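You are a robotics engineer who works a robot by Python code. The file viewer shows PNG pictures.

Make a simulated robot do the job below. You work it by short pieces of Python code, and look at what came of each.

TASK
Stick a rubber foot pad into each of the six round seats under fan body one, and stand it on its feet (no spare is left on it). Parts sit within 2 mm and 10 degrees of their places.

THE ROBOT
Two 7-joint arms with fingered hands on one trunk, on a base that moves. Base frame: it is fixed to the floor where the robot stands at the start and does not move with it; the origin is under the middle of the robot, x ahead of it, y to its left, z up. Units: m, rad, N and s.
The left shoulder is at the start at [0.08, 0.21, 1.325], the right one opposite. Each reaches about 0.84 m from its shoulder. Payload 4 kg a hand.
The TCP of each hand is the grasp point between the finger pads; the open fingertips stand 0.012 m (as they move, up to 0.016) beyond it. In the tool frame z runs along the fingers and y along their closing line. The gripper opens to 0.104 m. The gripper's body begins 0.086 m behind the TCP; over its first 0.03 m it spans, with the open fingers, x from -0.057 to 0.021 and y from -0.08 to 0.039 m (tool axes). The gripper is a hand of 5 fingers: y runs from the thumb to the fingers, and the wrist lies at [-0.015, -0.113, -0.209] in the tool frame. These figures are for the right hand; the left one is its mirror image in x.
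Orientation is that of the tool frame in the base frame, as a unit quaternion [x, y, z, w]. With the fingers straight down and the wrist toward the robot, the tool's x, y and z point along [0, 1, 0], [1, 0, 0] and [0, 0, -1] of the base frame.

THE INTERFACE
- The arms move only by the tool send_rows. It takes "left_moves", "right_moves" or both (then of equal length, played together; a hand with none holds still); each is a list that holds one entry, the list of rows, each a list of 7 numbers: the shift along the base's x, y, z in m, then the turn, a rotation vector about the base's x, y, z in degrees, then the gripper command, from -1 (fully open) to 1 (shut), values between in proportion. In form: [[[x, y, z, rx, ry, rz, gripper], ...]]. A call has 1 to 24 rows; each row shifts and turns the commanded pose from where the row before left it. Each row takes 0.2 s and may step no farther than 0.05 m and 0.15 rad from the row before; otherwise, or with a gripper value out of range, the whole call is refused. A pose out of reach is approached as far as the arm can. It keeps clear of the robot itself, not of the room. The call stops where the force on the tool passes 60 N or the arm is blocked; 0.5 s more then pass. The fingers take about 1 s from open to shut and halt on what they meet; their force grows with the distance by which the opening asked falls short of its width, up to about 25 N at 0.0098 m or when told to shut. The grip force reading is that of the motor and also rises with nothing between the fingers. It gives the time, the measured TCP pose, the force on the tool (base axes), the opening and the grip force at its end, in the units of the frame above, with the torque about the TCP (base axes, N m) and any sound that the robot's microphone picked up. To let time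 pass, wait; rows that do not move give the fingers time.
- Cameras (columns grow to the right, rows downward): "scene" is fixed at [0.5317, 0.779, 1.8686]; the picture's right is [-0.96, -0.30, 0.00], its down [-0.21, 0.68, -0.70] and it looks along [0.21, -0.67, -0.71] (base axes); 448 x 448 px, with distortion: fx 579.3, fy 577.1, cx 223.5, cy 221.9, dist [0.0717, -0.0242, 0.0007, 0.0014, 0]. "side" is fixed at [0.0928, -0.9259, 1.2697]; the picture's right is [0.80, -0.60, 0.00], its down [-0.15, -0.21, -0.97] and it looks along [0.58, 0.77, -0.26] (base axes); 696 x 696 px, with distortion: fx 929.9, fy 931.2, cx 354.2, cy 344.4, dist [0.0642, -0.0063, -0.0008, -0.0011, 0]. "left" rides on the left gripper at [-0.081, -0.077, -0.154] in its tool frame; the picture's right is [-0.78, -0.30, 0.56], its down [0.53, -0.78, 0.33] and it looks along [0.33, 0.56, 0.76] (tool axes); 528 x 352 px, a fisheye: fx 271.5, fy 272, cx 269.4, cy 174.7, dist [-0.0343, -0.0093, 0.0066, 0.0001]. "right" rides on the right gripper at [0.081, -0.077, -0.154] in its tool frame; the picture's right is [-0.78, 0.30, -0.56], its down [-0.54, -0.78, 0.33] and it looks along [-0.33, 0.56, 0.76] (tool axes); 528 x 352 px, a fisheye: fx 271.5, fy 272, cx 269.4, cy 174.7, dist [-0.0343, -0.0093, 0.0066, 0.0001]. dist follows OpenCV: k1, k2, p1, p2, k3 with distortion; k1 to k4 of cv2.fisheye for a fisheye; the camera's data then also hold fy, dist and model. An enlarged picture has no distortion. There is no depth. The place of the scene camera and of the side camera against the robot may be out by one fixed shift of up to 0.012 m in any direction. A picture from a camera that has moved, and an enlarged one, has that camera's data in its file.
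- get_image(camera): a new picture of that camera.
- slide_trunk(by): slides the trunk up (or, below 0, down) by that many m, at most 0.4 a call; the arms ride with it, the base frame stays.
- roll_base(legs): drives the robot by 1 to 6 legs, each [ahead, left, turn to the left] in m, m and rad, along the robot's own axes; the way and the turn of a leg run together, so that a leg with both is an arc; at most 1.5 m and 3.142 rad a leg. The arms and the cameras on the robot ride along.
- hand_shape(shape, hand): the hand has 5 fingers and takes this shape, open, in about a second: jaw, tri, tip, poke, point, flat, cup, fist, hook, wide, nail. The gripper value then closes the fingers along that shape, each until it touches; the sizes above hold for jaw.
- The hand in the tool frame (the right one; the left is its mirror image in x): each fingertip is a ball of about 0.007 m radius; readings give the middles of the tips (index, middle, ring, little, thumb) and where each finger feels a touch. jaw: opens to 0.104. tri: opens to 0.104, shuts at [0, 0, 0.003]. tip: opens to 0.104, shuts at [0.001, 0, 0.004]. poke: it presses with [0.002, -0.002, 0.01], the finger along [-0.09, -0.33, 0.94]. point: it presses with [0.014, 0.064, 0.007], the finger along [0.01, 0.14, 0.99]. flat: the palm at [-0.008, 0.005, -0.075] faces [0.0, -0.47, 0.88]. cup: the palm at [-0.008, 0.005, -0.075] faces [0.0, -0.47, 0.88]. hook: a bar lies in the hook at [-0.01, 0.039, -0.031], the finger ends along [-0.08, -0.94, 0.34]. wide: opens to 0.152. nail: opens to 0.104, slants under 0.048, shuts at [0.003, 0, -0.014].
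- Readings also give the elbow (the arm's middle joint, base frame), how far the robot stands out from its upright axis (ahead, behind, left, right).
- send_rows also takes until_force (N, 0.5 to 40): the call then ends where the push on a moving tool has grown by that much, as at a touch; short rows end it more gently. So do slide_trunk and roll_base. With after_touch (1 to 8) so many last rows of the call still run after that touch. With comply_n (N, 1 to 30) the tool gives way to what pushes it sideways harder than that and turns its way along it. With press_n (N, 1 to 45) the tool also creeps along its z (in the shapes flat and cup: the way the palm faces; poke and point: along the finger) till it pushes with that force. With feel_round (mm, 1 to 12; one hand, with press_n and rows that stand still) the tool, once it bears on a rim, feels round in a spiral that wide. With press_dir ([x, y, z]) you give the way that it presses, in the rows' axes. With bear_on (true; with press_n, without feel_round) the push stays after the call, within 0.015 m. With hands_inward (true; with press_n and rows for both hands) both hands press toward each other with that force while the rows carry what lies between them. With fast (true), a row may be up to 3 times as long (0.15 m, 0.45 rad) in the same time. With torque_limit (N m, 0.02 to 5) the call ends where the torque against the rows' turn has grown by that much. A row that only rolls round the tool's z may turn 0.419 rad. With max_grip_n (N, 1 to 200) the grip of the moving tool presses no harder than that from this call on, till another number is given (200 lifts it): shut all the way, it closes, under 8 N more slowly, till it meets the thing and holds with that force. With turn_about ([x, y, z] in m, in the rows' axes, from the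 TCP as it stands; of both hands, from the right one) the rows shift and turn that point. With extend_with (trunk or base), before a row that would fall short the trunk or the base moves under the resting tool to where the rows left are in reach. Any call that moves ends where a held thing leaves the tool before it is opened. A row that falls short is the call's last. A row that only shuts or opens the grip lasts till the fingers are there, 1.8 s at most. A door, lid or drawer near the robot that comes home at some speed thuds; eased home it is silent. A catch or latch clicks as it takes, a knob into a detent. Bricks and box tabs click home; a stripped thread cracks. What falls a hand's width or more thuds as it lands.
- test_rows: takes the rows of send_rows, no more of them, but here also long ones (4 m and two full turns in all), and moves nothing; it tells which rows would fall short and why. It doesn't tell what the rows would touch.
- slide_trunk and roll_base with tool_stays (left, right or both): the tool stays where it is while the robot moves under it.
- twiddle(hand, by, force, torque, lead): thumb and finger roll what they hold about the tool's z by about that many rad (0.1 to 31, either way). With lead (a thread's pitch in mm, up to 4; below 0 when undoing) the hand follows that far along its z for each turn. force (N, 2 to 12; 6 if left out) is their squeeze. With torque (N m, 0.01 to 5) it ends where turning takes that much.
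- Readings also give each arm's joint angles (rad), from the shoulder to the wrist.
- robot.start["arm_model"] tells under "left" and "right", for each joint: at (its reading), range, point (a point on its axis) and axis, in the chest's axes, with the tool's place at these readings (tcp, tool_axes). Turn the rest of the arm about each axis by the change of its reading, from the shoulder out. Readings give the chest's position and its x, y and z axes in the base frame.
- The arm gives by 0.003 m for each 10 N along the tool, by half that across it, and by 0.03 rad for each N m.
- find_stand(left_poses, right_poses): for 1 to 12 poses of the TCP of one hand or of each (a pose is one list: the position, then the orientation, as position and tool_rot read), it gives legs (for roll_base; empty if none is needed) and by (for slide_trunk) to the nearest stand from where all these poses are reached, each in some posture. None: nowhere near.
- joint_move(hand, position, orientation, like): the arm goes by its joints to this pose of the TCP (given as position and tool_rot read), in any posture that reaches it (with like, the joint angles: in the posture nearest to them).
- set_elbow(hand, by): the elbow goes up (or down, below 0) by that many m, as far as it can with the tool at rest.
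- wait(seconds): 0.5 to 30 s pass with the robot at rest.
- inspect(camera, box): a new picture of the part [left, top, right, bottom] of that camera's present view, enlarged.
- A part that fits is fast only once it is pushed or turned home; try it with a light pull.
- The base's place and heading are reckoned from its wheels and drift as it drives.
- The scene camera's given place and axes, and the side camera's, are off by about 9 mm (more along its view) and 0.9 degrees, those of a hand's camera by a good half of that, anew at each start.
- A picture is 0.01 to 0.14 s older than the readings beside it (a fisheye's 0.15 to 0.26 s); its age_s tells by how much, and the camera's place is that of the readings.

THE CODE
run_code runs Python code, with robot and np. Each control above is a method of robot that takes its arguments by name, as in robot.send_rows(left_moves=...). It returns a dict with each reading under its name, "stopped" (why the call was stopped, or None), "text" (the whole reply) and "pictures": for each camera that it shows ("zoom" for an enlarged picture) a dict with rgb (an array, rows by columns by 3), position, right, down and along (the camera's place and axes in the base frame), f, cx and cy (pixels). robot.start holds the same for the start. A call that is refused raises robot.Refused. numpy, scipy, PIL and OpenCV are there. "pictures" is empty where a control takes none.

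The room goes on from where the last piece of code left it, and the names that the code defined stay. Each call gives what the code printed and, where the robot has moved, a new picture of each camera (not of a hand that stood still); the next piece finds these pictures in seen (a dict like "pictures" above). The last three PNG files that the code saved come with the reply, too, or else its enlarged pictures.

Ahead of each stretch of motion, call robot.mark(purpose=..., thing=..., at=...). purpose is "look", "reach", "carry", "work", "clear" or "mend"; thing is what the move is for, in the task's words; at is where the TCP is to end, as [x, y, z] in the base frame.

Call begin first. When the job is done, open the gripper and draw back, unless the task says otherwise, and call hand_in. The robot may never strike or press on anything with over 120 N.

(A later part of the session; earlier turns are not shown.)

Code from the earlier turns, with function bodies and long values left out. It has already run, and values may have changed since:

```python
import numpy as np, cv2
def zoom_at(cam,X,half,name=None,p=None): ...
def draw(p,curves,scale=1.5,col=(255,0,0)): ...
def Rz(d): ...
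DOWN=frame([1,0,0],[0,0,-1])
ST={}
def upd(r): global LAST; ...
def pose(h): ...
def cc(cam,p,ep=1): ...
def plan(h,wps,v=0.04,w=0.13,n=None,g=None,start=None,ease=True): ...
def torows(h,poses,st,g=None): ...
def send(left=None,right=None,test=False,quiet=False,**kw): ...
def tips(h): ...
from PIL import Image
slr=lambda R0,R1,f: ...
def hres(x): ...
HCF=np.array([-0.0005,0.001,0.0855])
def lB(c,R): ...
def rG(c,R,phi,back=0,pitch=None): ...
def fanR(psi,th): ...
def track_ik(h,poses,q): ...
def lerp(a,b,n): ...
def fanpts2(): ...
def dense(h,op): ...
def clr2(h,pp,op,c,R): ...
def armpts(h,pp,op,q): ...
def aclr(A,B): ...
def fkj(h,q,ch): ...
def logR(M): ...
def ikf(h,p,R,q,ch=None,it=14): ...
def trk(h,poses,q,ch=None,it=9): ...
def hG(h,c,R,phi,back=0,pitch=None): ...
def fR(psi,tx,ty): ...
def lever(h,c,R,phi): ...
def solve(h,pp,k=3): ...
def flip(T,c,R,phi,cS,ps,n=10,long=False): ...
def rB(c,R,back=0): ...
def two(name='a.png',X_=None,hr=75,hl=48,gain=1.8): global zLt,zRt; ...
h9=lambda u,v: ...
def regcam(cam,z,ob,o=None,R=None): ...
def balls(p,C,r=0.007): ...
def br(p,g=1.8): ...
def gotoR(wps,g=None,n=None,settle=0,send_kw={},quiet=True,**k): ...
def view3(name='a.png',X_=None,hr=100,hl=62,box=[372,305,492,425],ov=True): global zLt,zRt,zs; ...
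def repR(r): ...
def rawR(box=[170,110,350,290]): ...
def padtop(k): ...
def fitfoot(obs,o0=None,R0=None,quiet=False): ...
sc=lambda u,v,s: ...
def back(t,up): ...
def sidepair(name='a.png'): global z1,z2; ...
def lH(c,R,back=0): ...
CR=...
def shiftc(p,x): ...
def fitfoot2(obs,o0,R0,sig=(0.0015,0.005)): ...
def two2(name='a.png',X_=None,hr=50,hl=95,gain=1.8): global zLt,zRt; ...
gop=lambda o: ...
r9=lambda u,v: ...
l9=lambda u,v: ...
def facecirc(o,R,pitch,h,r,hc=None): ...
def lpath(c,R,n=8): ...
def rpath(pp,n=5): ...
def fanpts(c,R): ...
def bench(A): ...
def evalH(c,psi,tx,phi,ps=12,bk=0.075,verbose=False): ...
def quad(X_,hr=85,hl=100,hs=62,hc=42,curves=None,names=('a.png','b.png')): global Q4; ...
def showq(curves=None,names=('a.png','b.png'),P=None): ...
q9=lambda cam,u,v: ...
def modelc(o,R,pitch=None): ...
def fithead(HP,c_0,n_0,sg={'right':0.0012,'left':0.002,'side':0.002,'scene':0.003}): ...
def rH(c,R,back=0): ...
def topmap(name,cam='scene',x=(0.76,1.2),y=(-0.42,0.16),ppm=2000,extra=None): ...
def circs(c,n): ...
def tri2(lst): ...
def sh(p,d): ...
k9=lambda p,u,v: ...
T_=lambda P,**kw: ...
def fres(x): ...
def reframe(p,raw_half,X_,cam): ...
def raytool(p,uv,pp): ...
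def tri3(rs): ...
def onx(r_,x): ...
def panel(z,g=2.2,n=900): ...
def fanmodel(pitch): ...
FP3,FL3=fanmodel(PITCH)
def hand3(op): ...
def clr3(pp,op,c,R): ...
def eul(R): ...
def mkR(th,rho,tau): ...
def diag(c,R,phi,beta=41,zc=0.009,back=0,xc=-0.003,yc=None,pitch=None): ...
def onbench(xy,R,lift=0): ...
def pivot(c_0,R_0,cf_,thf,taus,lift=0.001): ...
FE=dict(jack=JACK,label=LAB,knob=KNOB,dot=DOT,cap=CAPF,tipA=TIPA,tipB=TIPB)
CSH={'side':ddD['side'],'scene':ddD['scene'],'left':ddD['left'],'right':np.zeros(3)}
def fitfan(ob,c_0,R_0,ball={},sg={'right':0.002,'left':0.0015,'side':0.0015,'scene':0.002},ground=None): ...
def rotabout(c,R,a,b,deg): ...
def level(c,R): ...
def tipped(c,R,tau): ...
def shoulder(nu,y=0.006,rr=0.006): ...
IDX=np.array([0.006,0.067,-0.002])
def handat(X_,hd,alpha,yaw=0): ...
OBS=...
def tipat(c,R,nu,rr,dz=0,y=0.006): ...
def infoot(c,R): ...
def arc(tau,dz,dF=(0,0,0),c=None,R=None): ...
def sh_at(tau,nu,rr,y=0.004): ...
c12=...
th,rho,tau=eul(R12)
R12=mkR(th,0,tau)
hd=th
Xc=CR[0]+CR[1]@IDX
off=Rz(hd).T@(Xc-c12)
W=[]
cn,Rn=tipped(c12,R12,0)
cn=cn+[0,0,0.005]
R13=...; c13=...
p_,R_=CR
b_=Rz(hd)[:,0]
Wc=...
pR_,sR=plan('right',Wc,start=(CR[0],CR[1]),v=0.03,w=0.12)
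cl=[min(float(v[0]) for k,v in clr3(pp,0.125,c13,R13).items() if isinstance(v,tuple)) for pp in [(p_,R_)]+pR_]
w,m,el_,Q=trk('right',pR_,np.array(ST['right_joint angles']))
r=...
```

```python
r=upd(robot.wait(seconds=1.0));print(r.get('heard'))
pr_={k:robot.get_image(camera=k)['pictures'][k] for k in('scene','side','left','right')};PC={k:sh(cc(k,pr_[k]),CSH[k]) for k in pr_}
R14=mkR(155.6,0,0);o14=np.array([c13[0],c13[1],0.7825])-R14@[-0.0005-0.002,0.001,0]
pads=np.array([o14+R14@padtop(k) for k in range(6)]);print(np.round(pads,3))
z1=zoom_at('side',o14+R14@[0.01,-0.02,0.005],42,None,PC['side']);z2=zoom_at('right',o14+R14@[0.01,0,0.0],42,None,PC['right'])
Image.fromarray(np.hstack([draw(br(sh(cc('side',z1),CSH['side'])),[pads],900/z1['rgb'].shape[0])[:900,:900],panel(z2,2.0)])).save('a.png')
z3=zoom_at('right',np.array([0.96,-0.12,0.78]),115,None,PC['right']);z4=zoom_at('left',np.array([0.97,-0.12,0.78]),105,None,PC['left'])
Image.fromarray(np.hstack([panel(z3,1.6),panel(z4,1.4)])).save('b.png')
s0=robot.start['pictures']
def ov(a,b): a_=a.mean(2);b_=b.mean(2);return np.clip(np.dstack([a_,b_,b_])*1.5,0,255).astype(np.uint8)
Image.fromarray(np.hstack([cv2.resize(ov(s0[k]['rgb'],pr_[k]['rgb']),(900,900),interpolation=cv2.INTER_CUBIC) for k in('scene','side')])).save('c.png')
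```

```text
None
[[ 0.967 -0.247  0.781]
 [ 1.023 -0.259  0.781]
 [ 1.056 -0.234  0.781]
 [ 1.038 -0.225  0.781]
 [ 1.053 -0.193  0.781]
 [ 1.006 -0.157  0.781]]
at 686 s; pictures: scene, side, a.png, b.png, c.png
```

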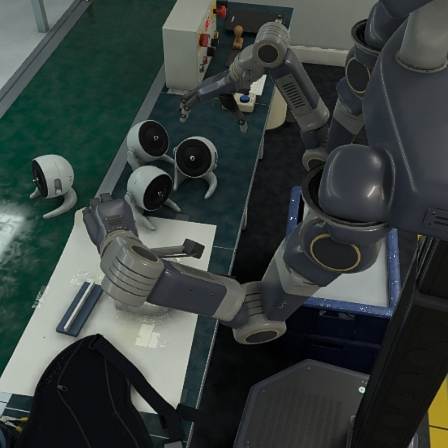

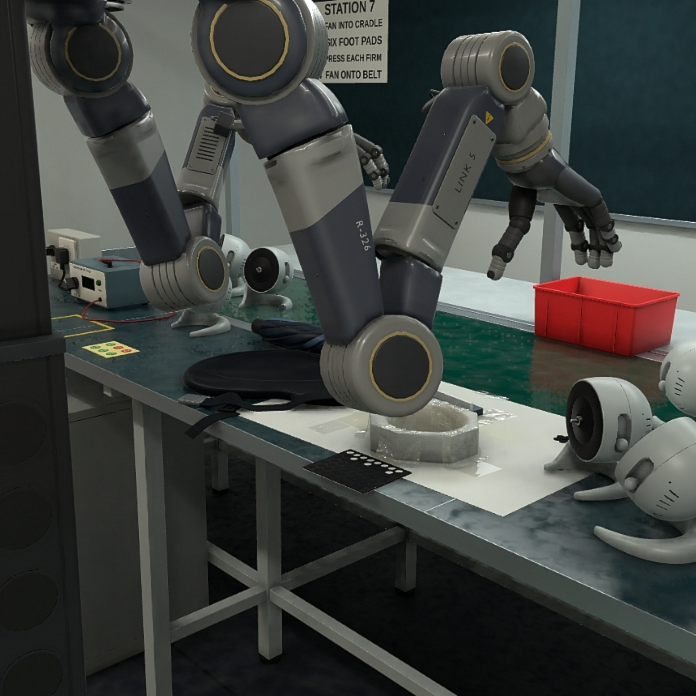

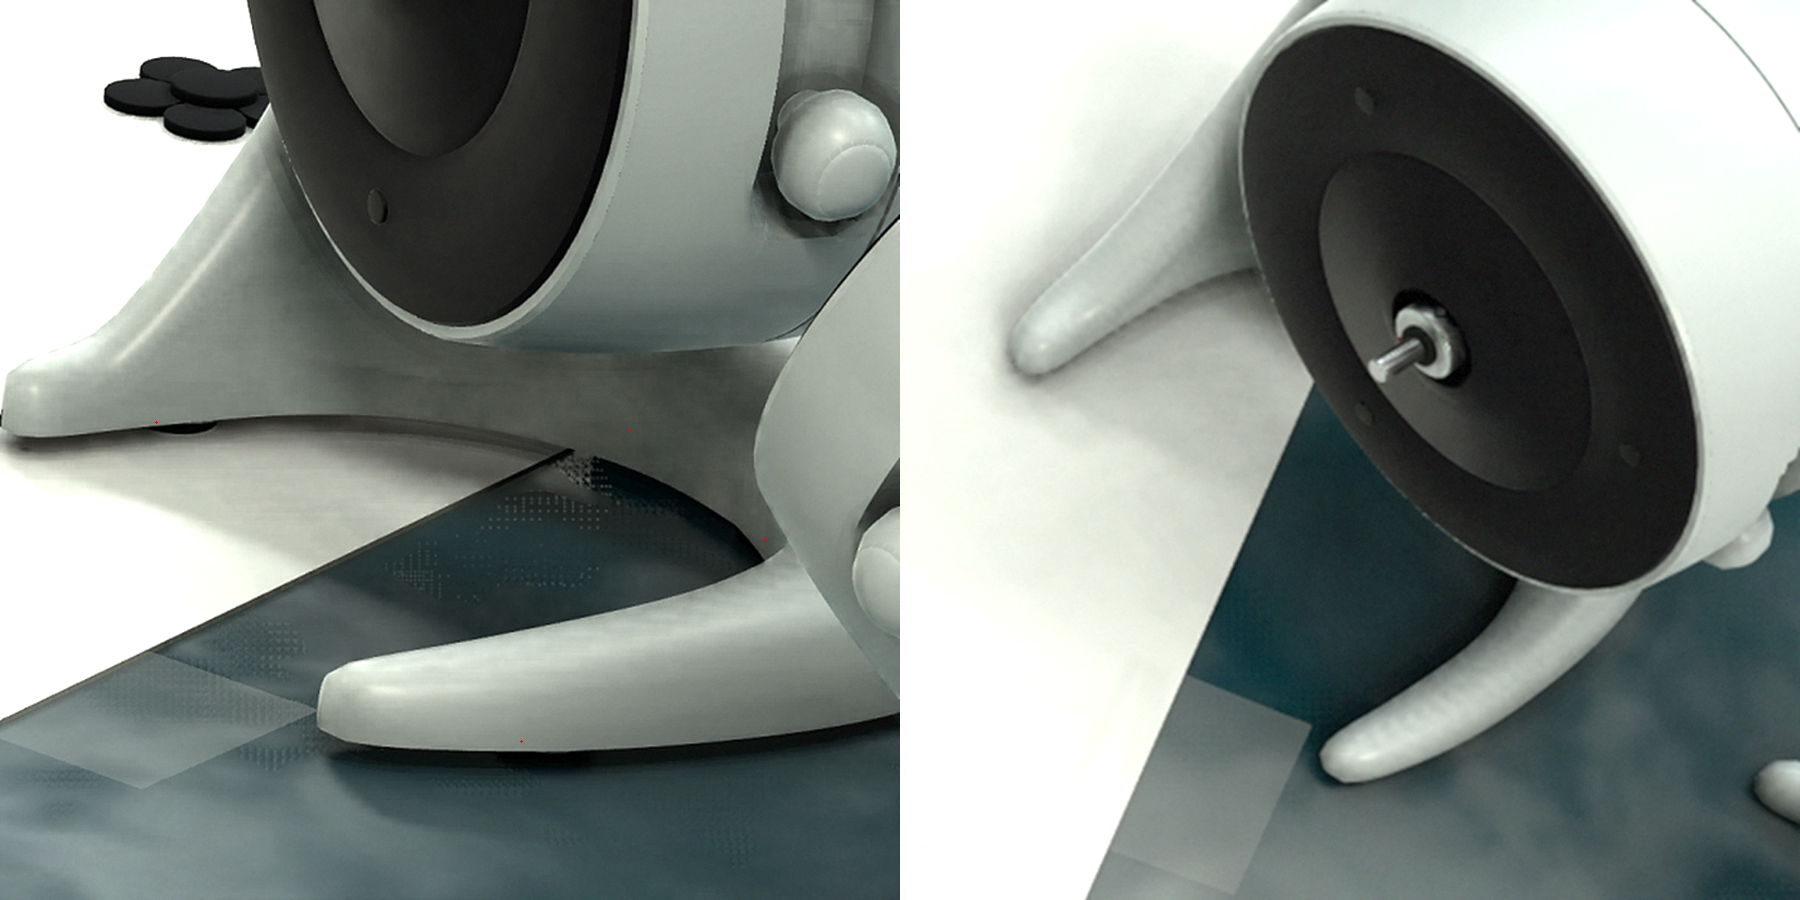

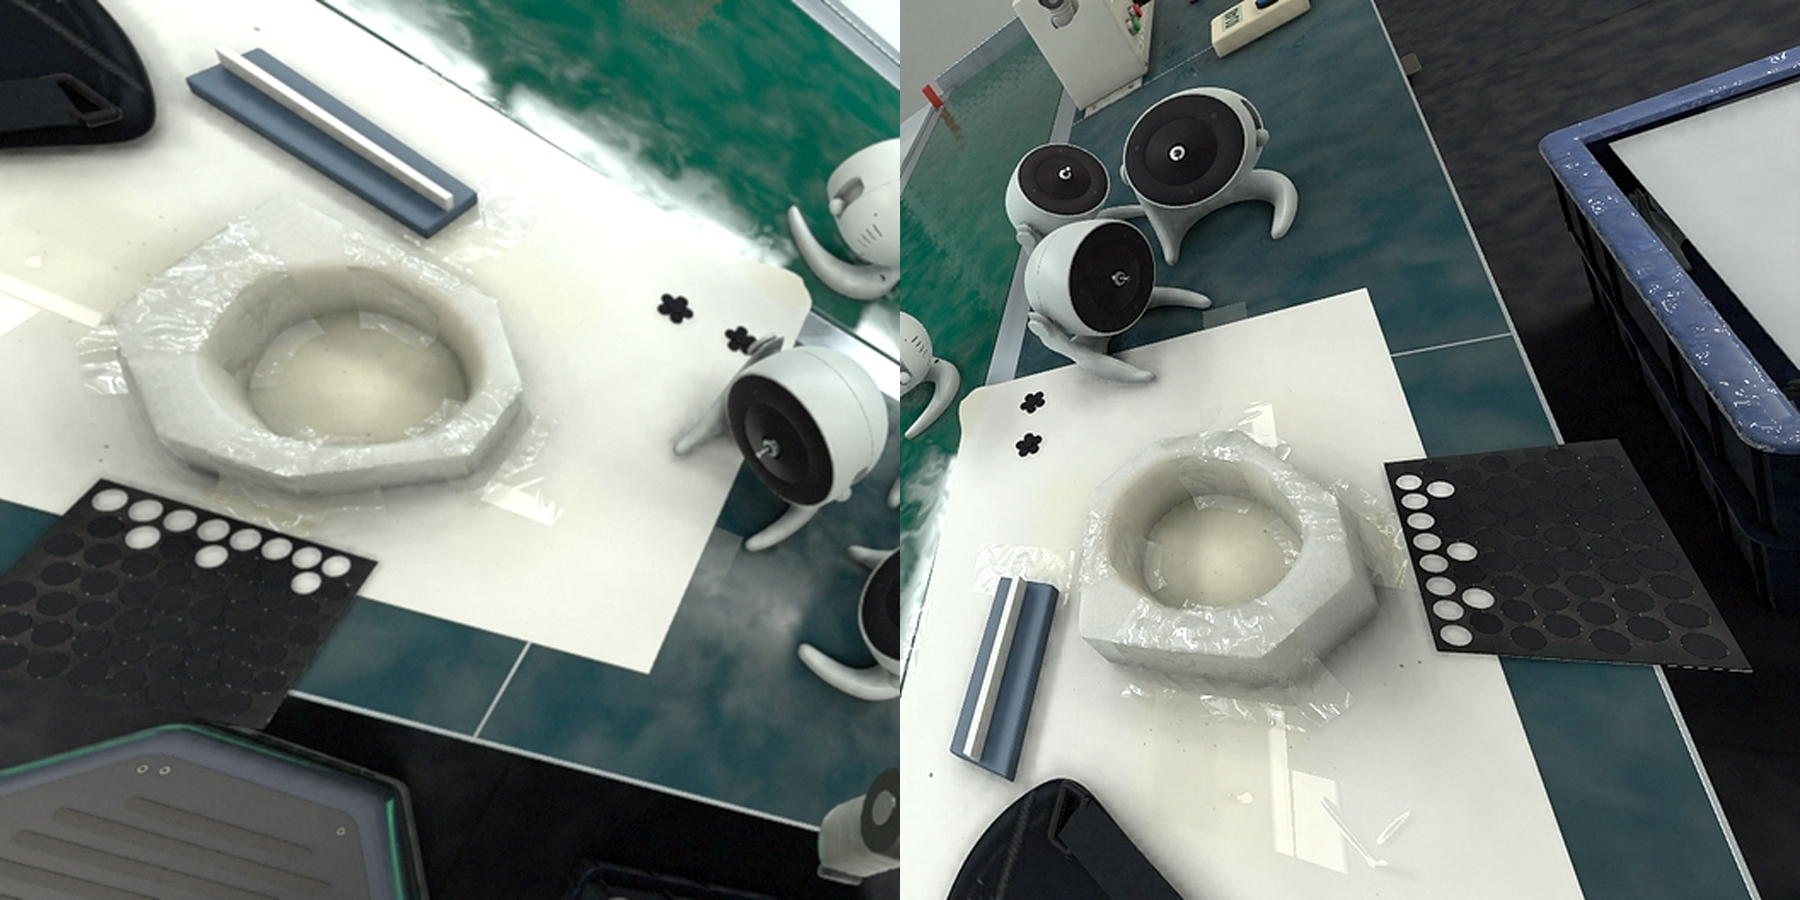

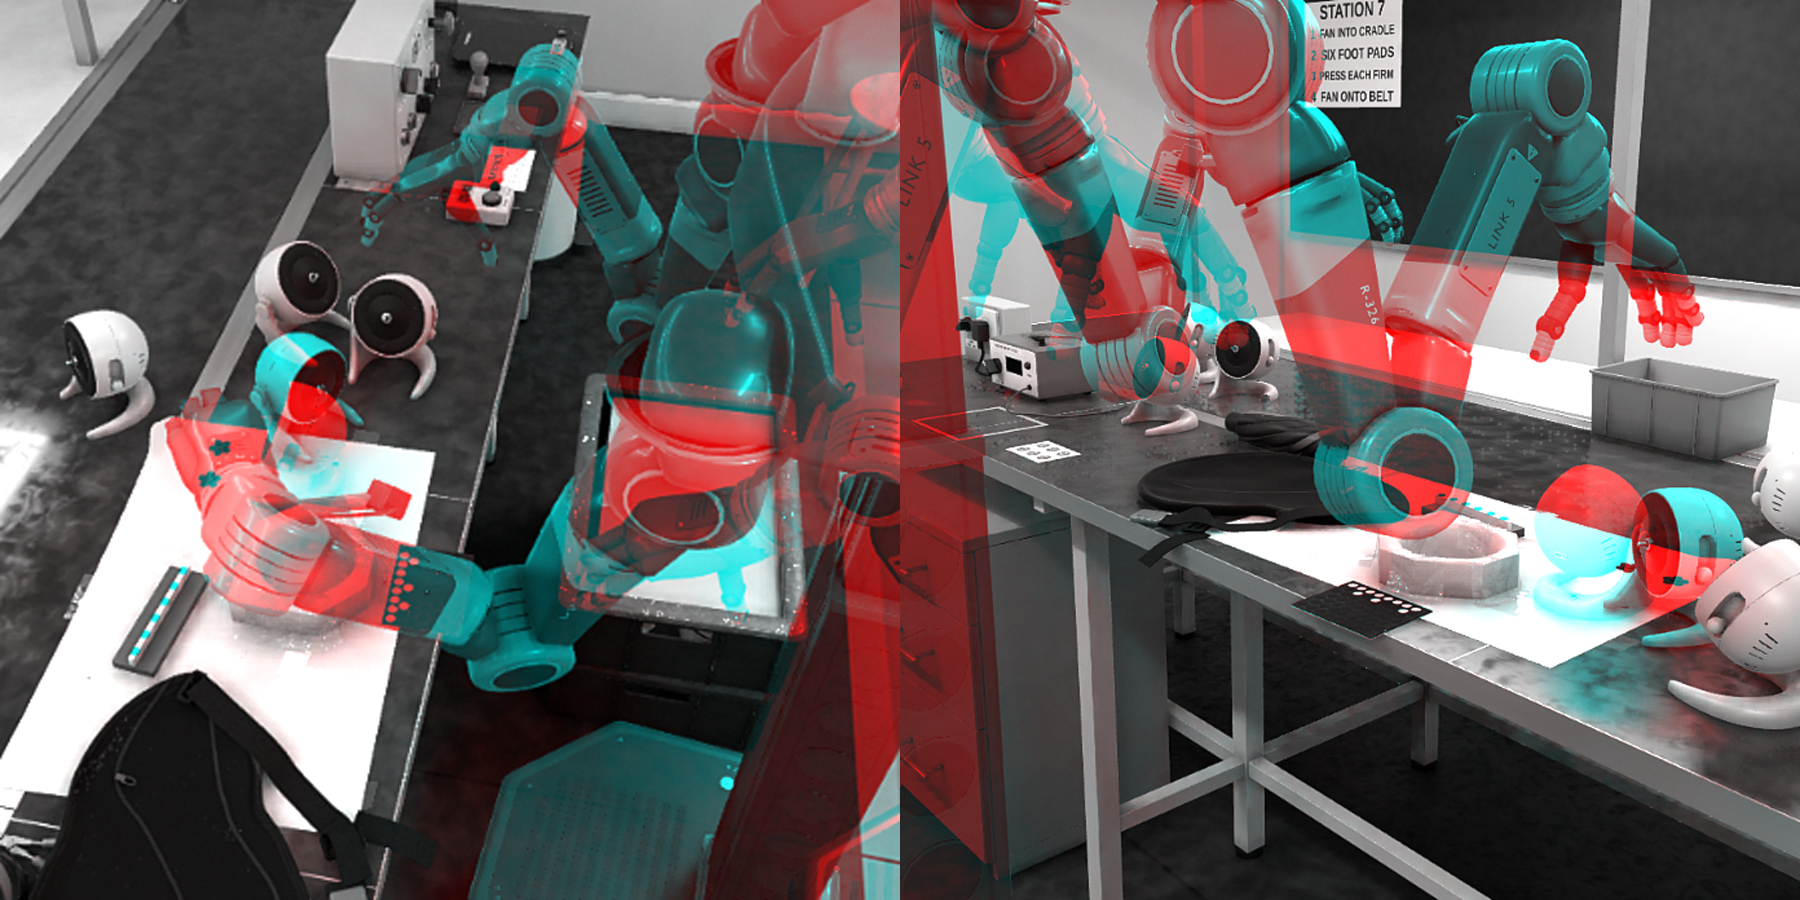

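```python
acc=[]
for X_,h in((pads[3]+[-0.004,0.003,0],13),(pads[4]+[-0.004,0.0,0],16)):
    zs_=[zoom_at('side',X_,h,None,PC['side']) for _ in range(6)];a_=np.mean([z['rgb'].astype(float) for z in zs_],0)
    p=dict(sh(cc('side',zs_[0]),CSH['side']));p['rgb']=np.clip(255*(a_/255*5)**0.7,0,255).astype(np.uint8)
    a=np.linspace(0,6.28,30);acc.append(draw(p,[q+0.0057*np.c_[np.cos(a),np.sin(a),0*a] for q in pads],900/p['rgb'].shape[0])[:900,:900])
Image.fromarray(np.hstack(acc)).save('a.png')
```

```text
at 686 s; pictures: a.png
```

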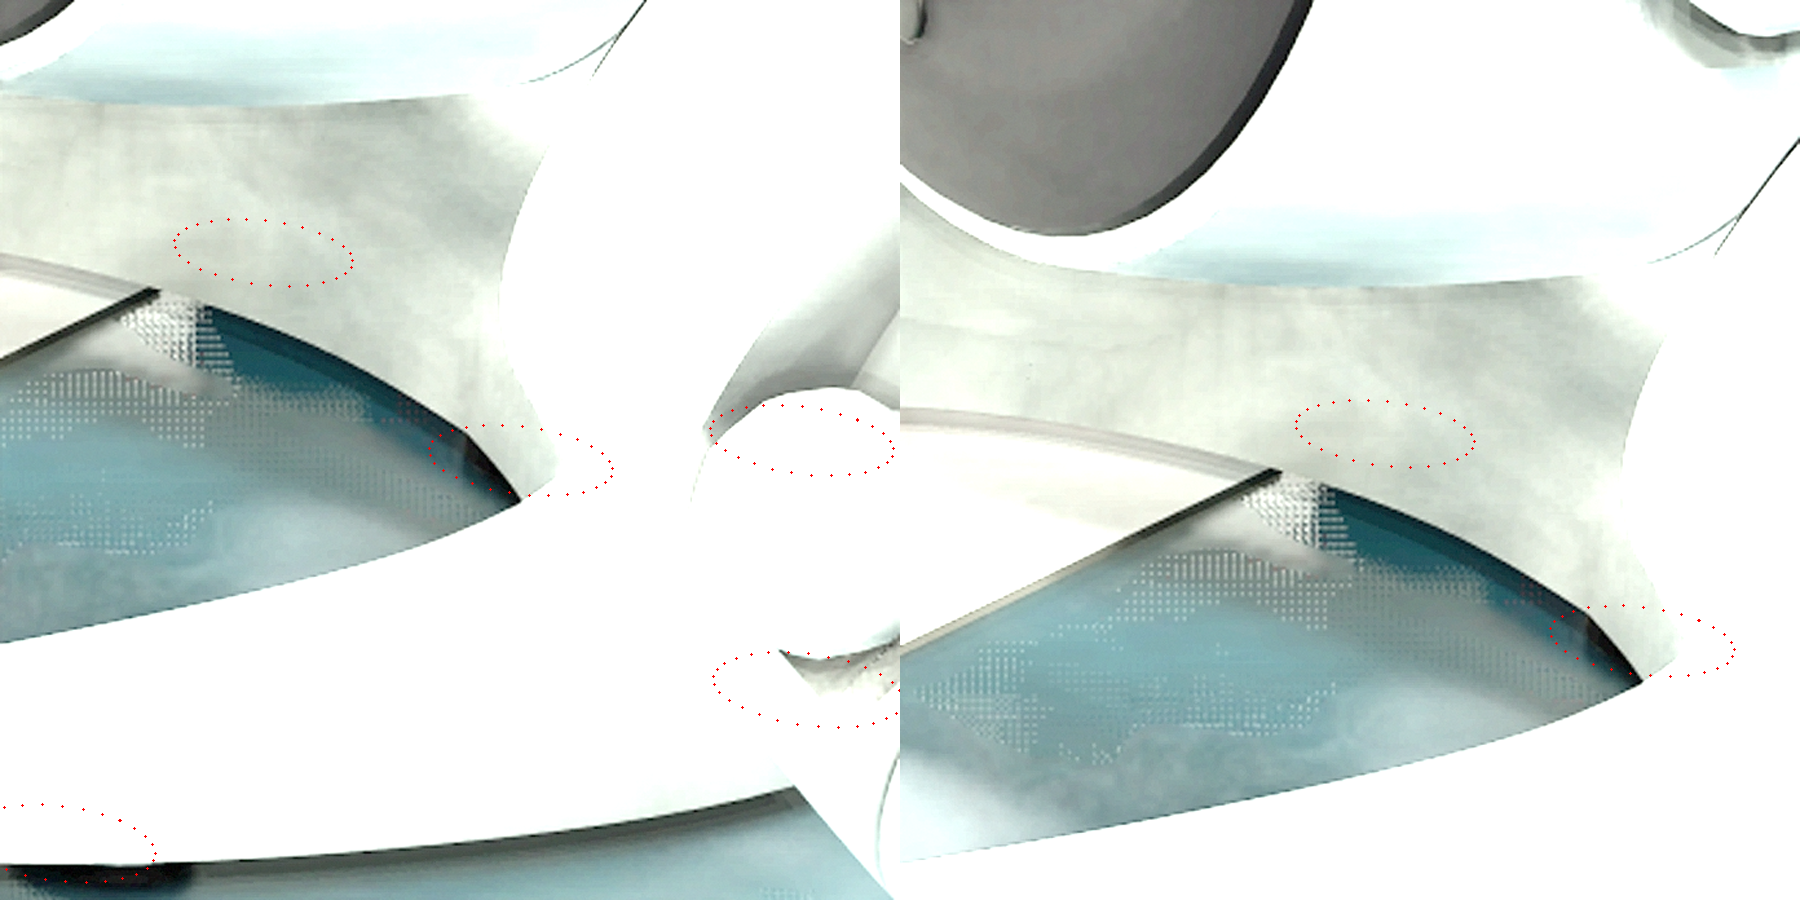

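Request:
hand_in()

```text
Handed in.
```

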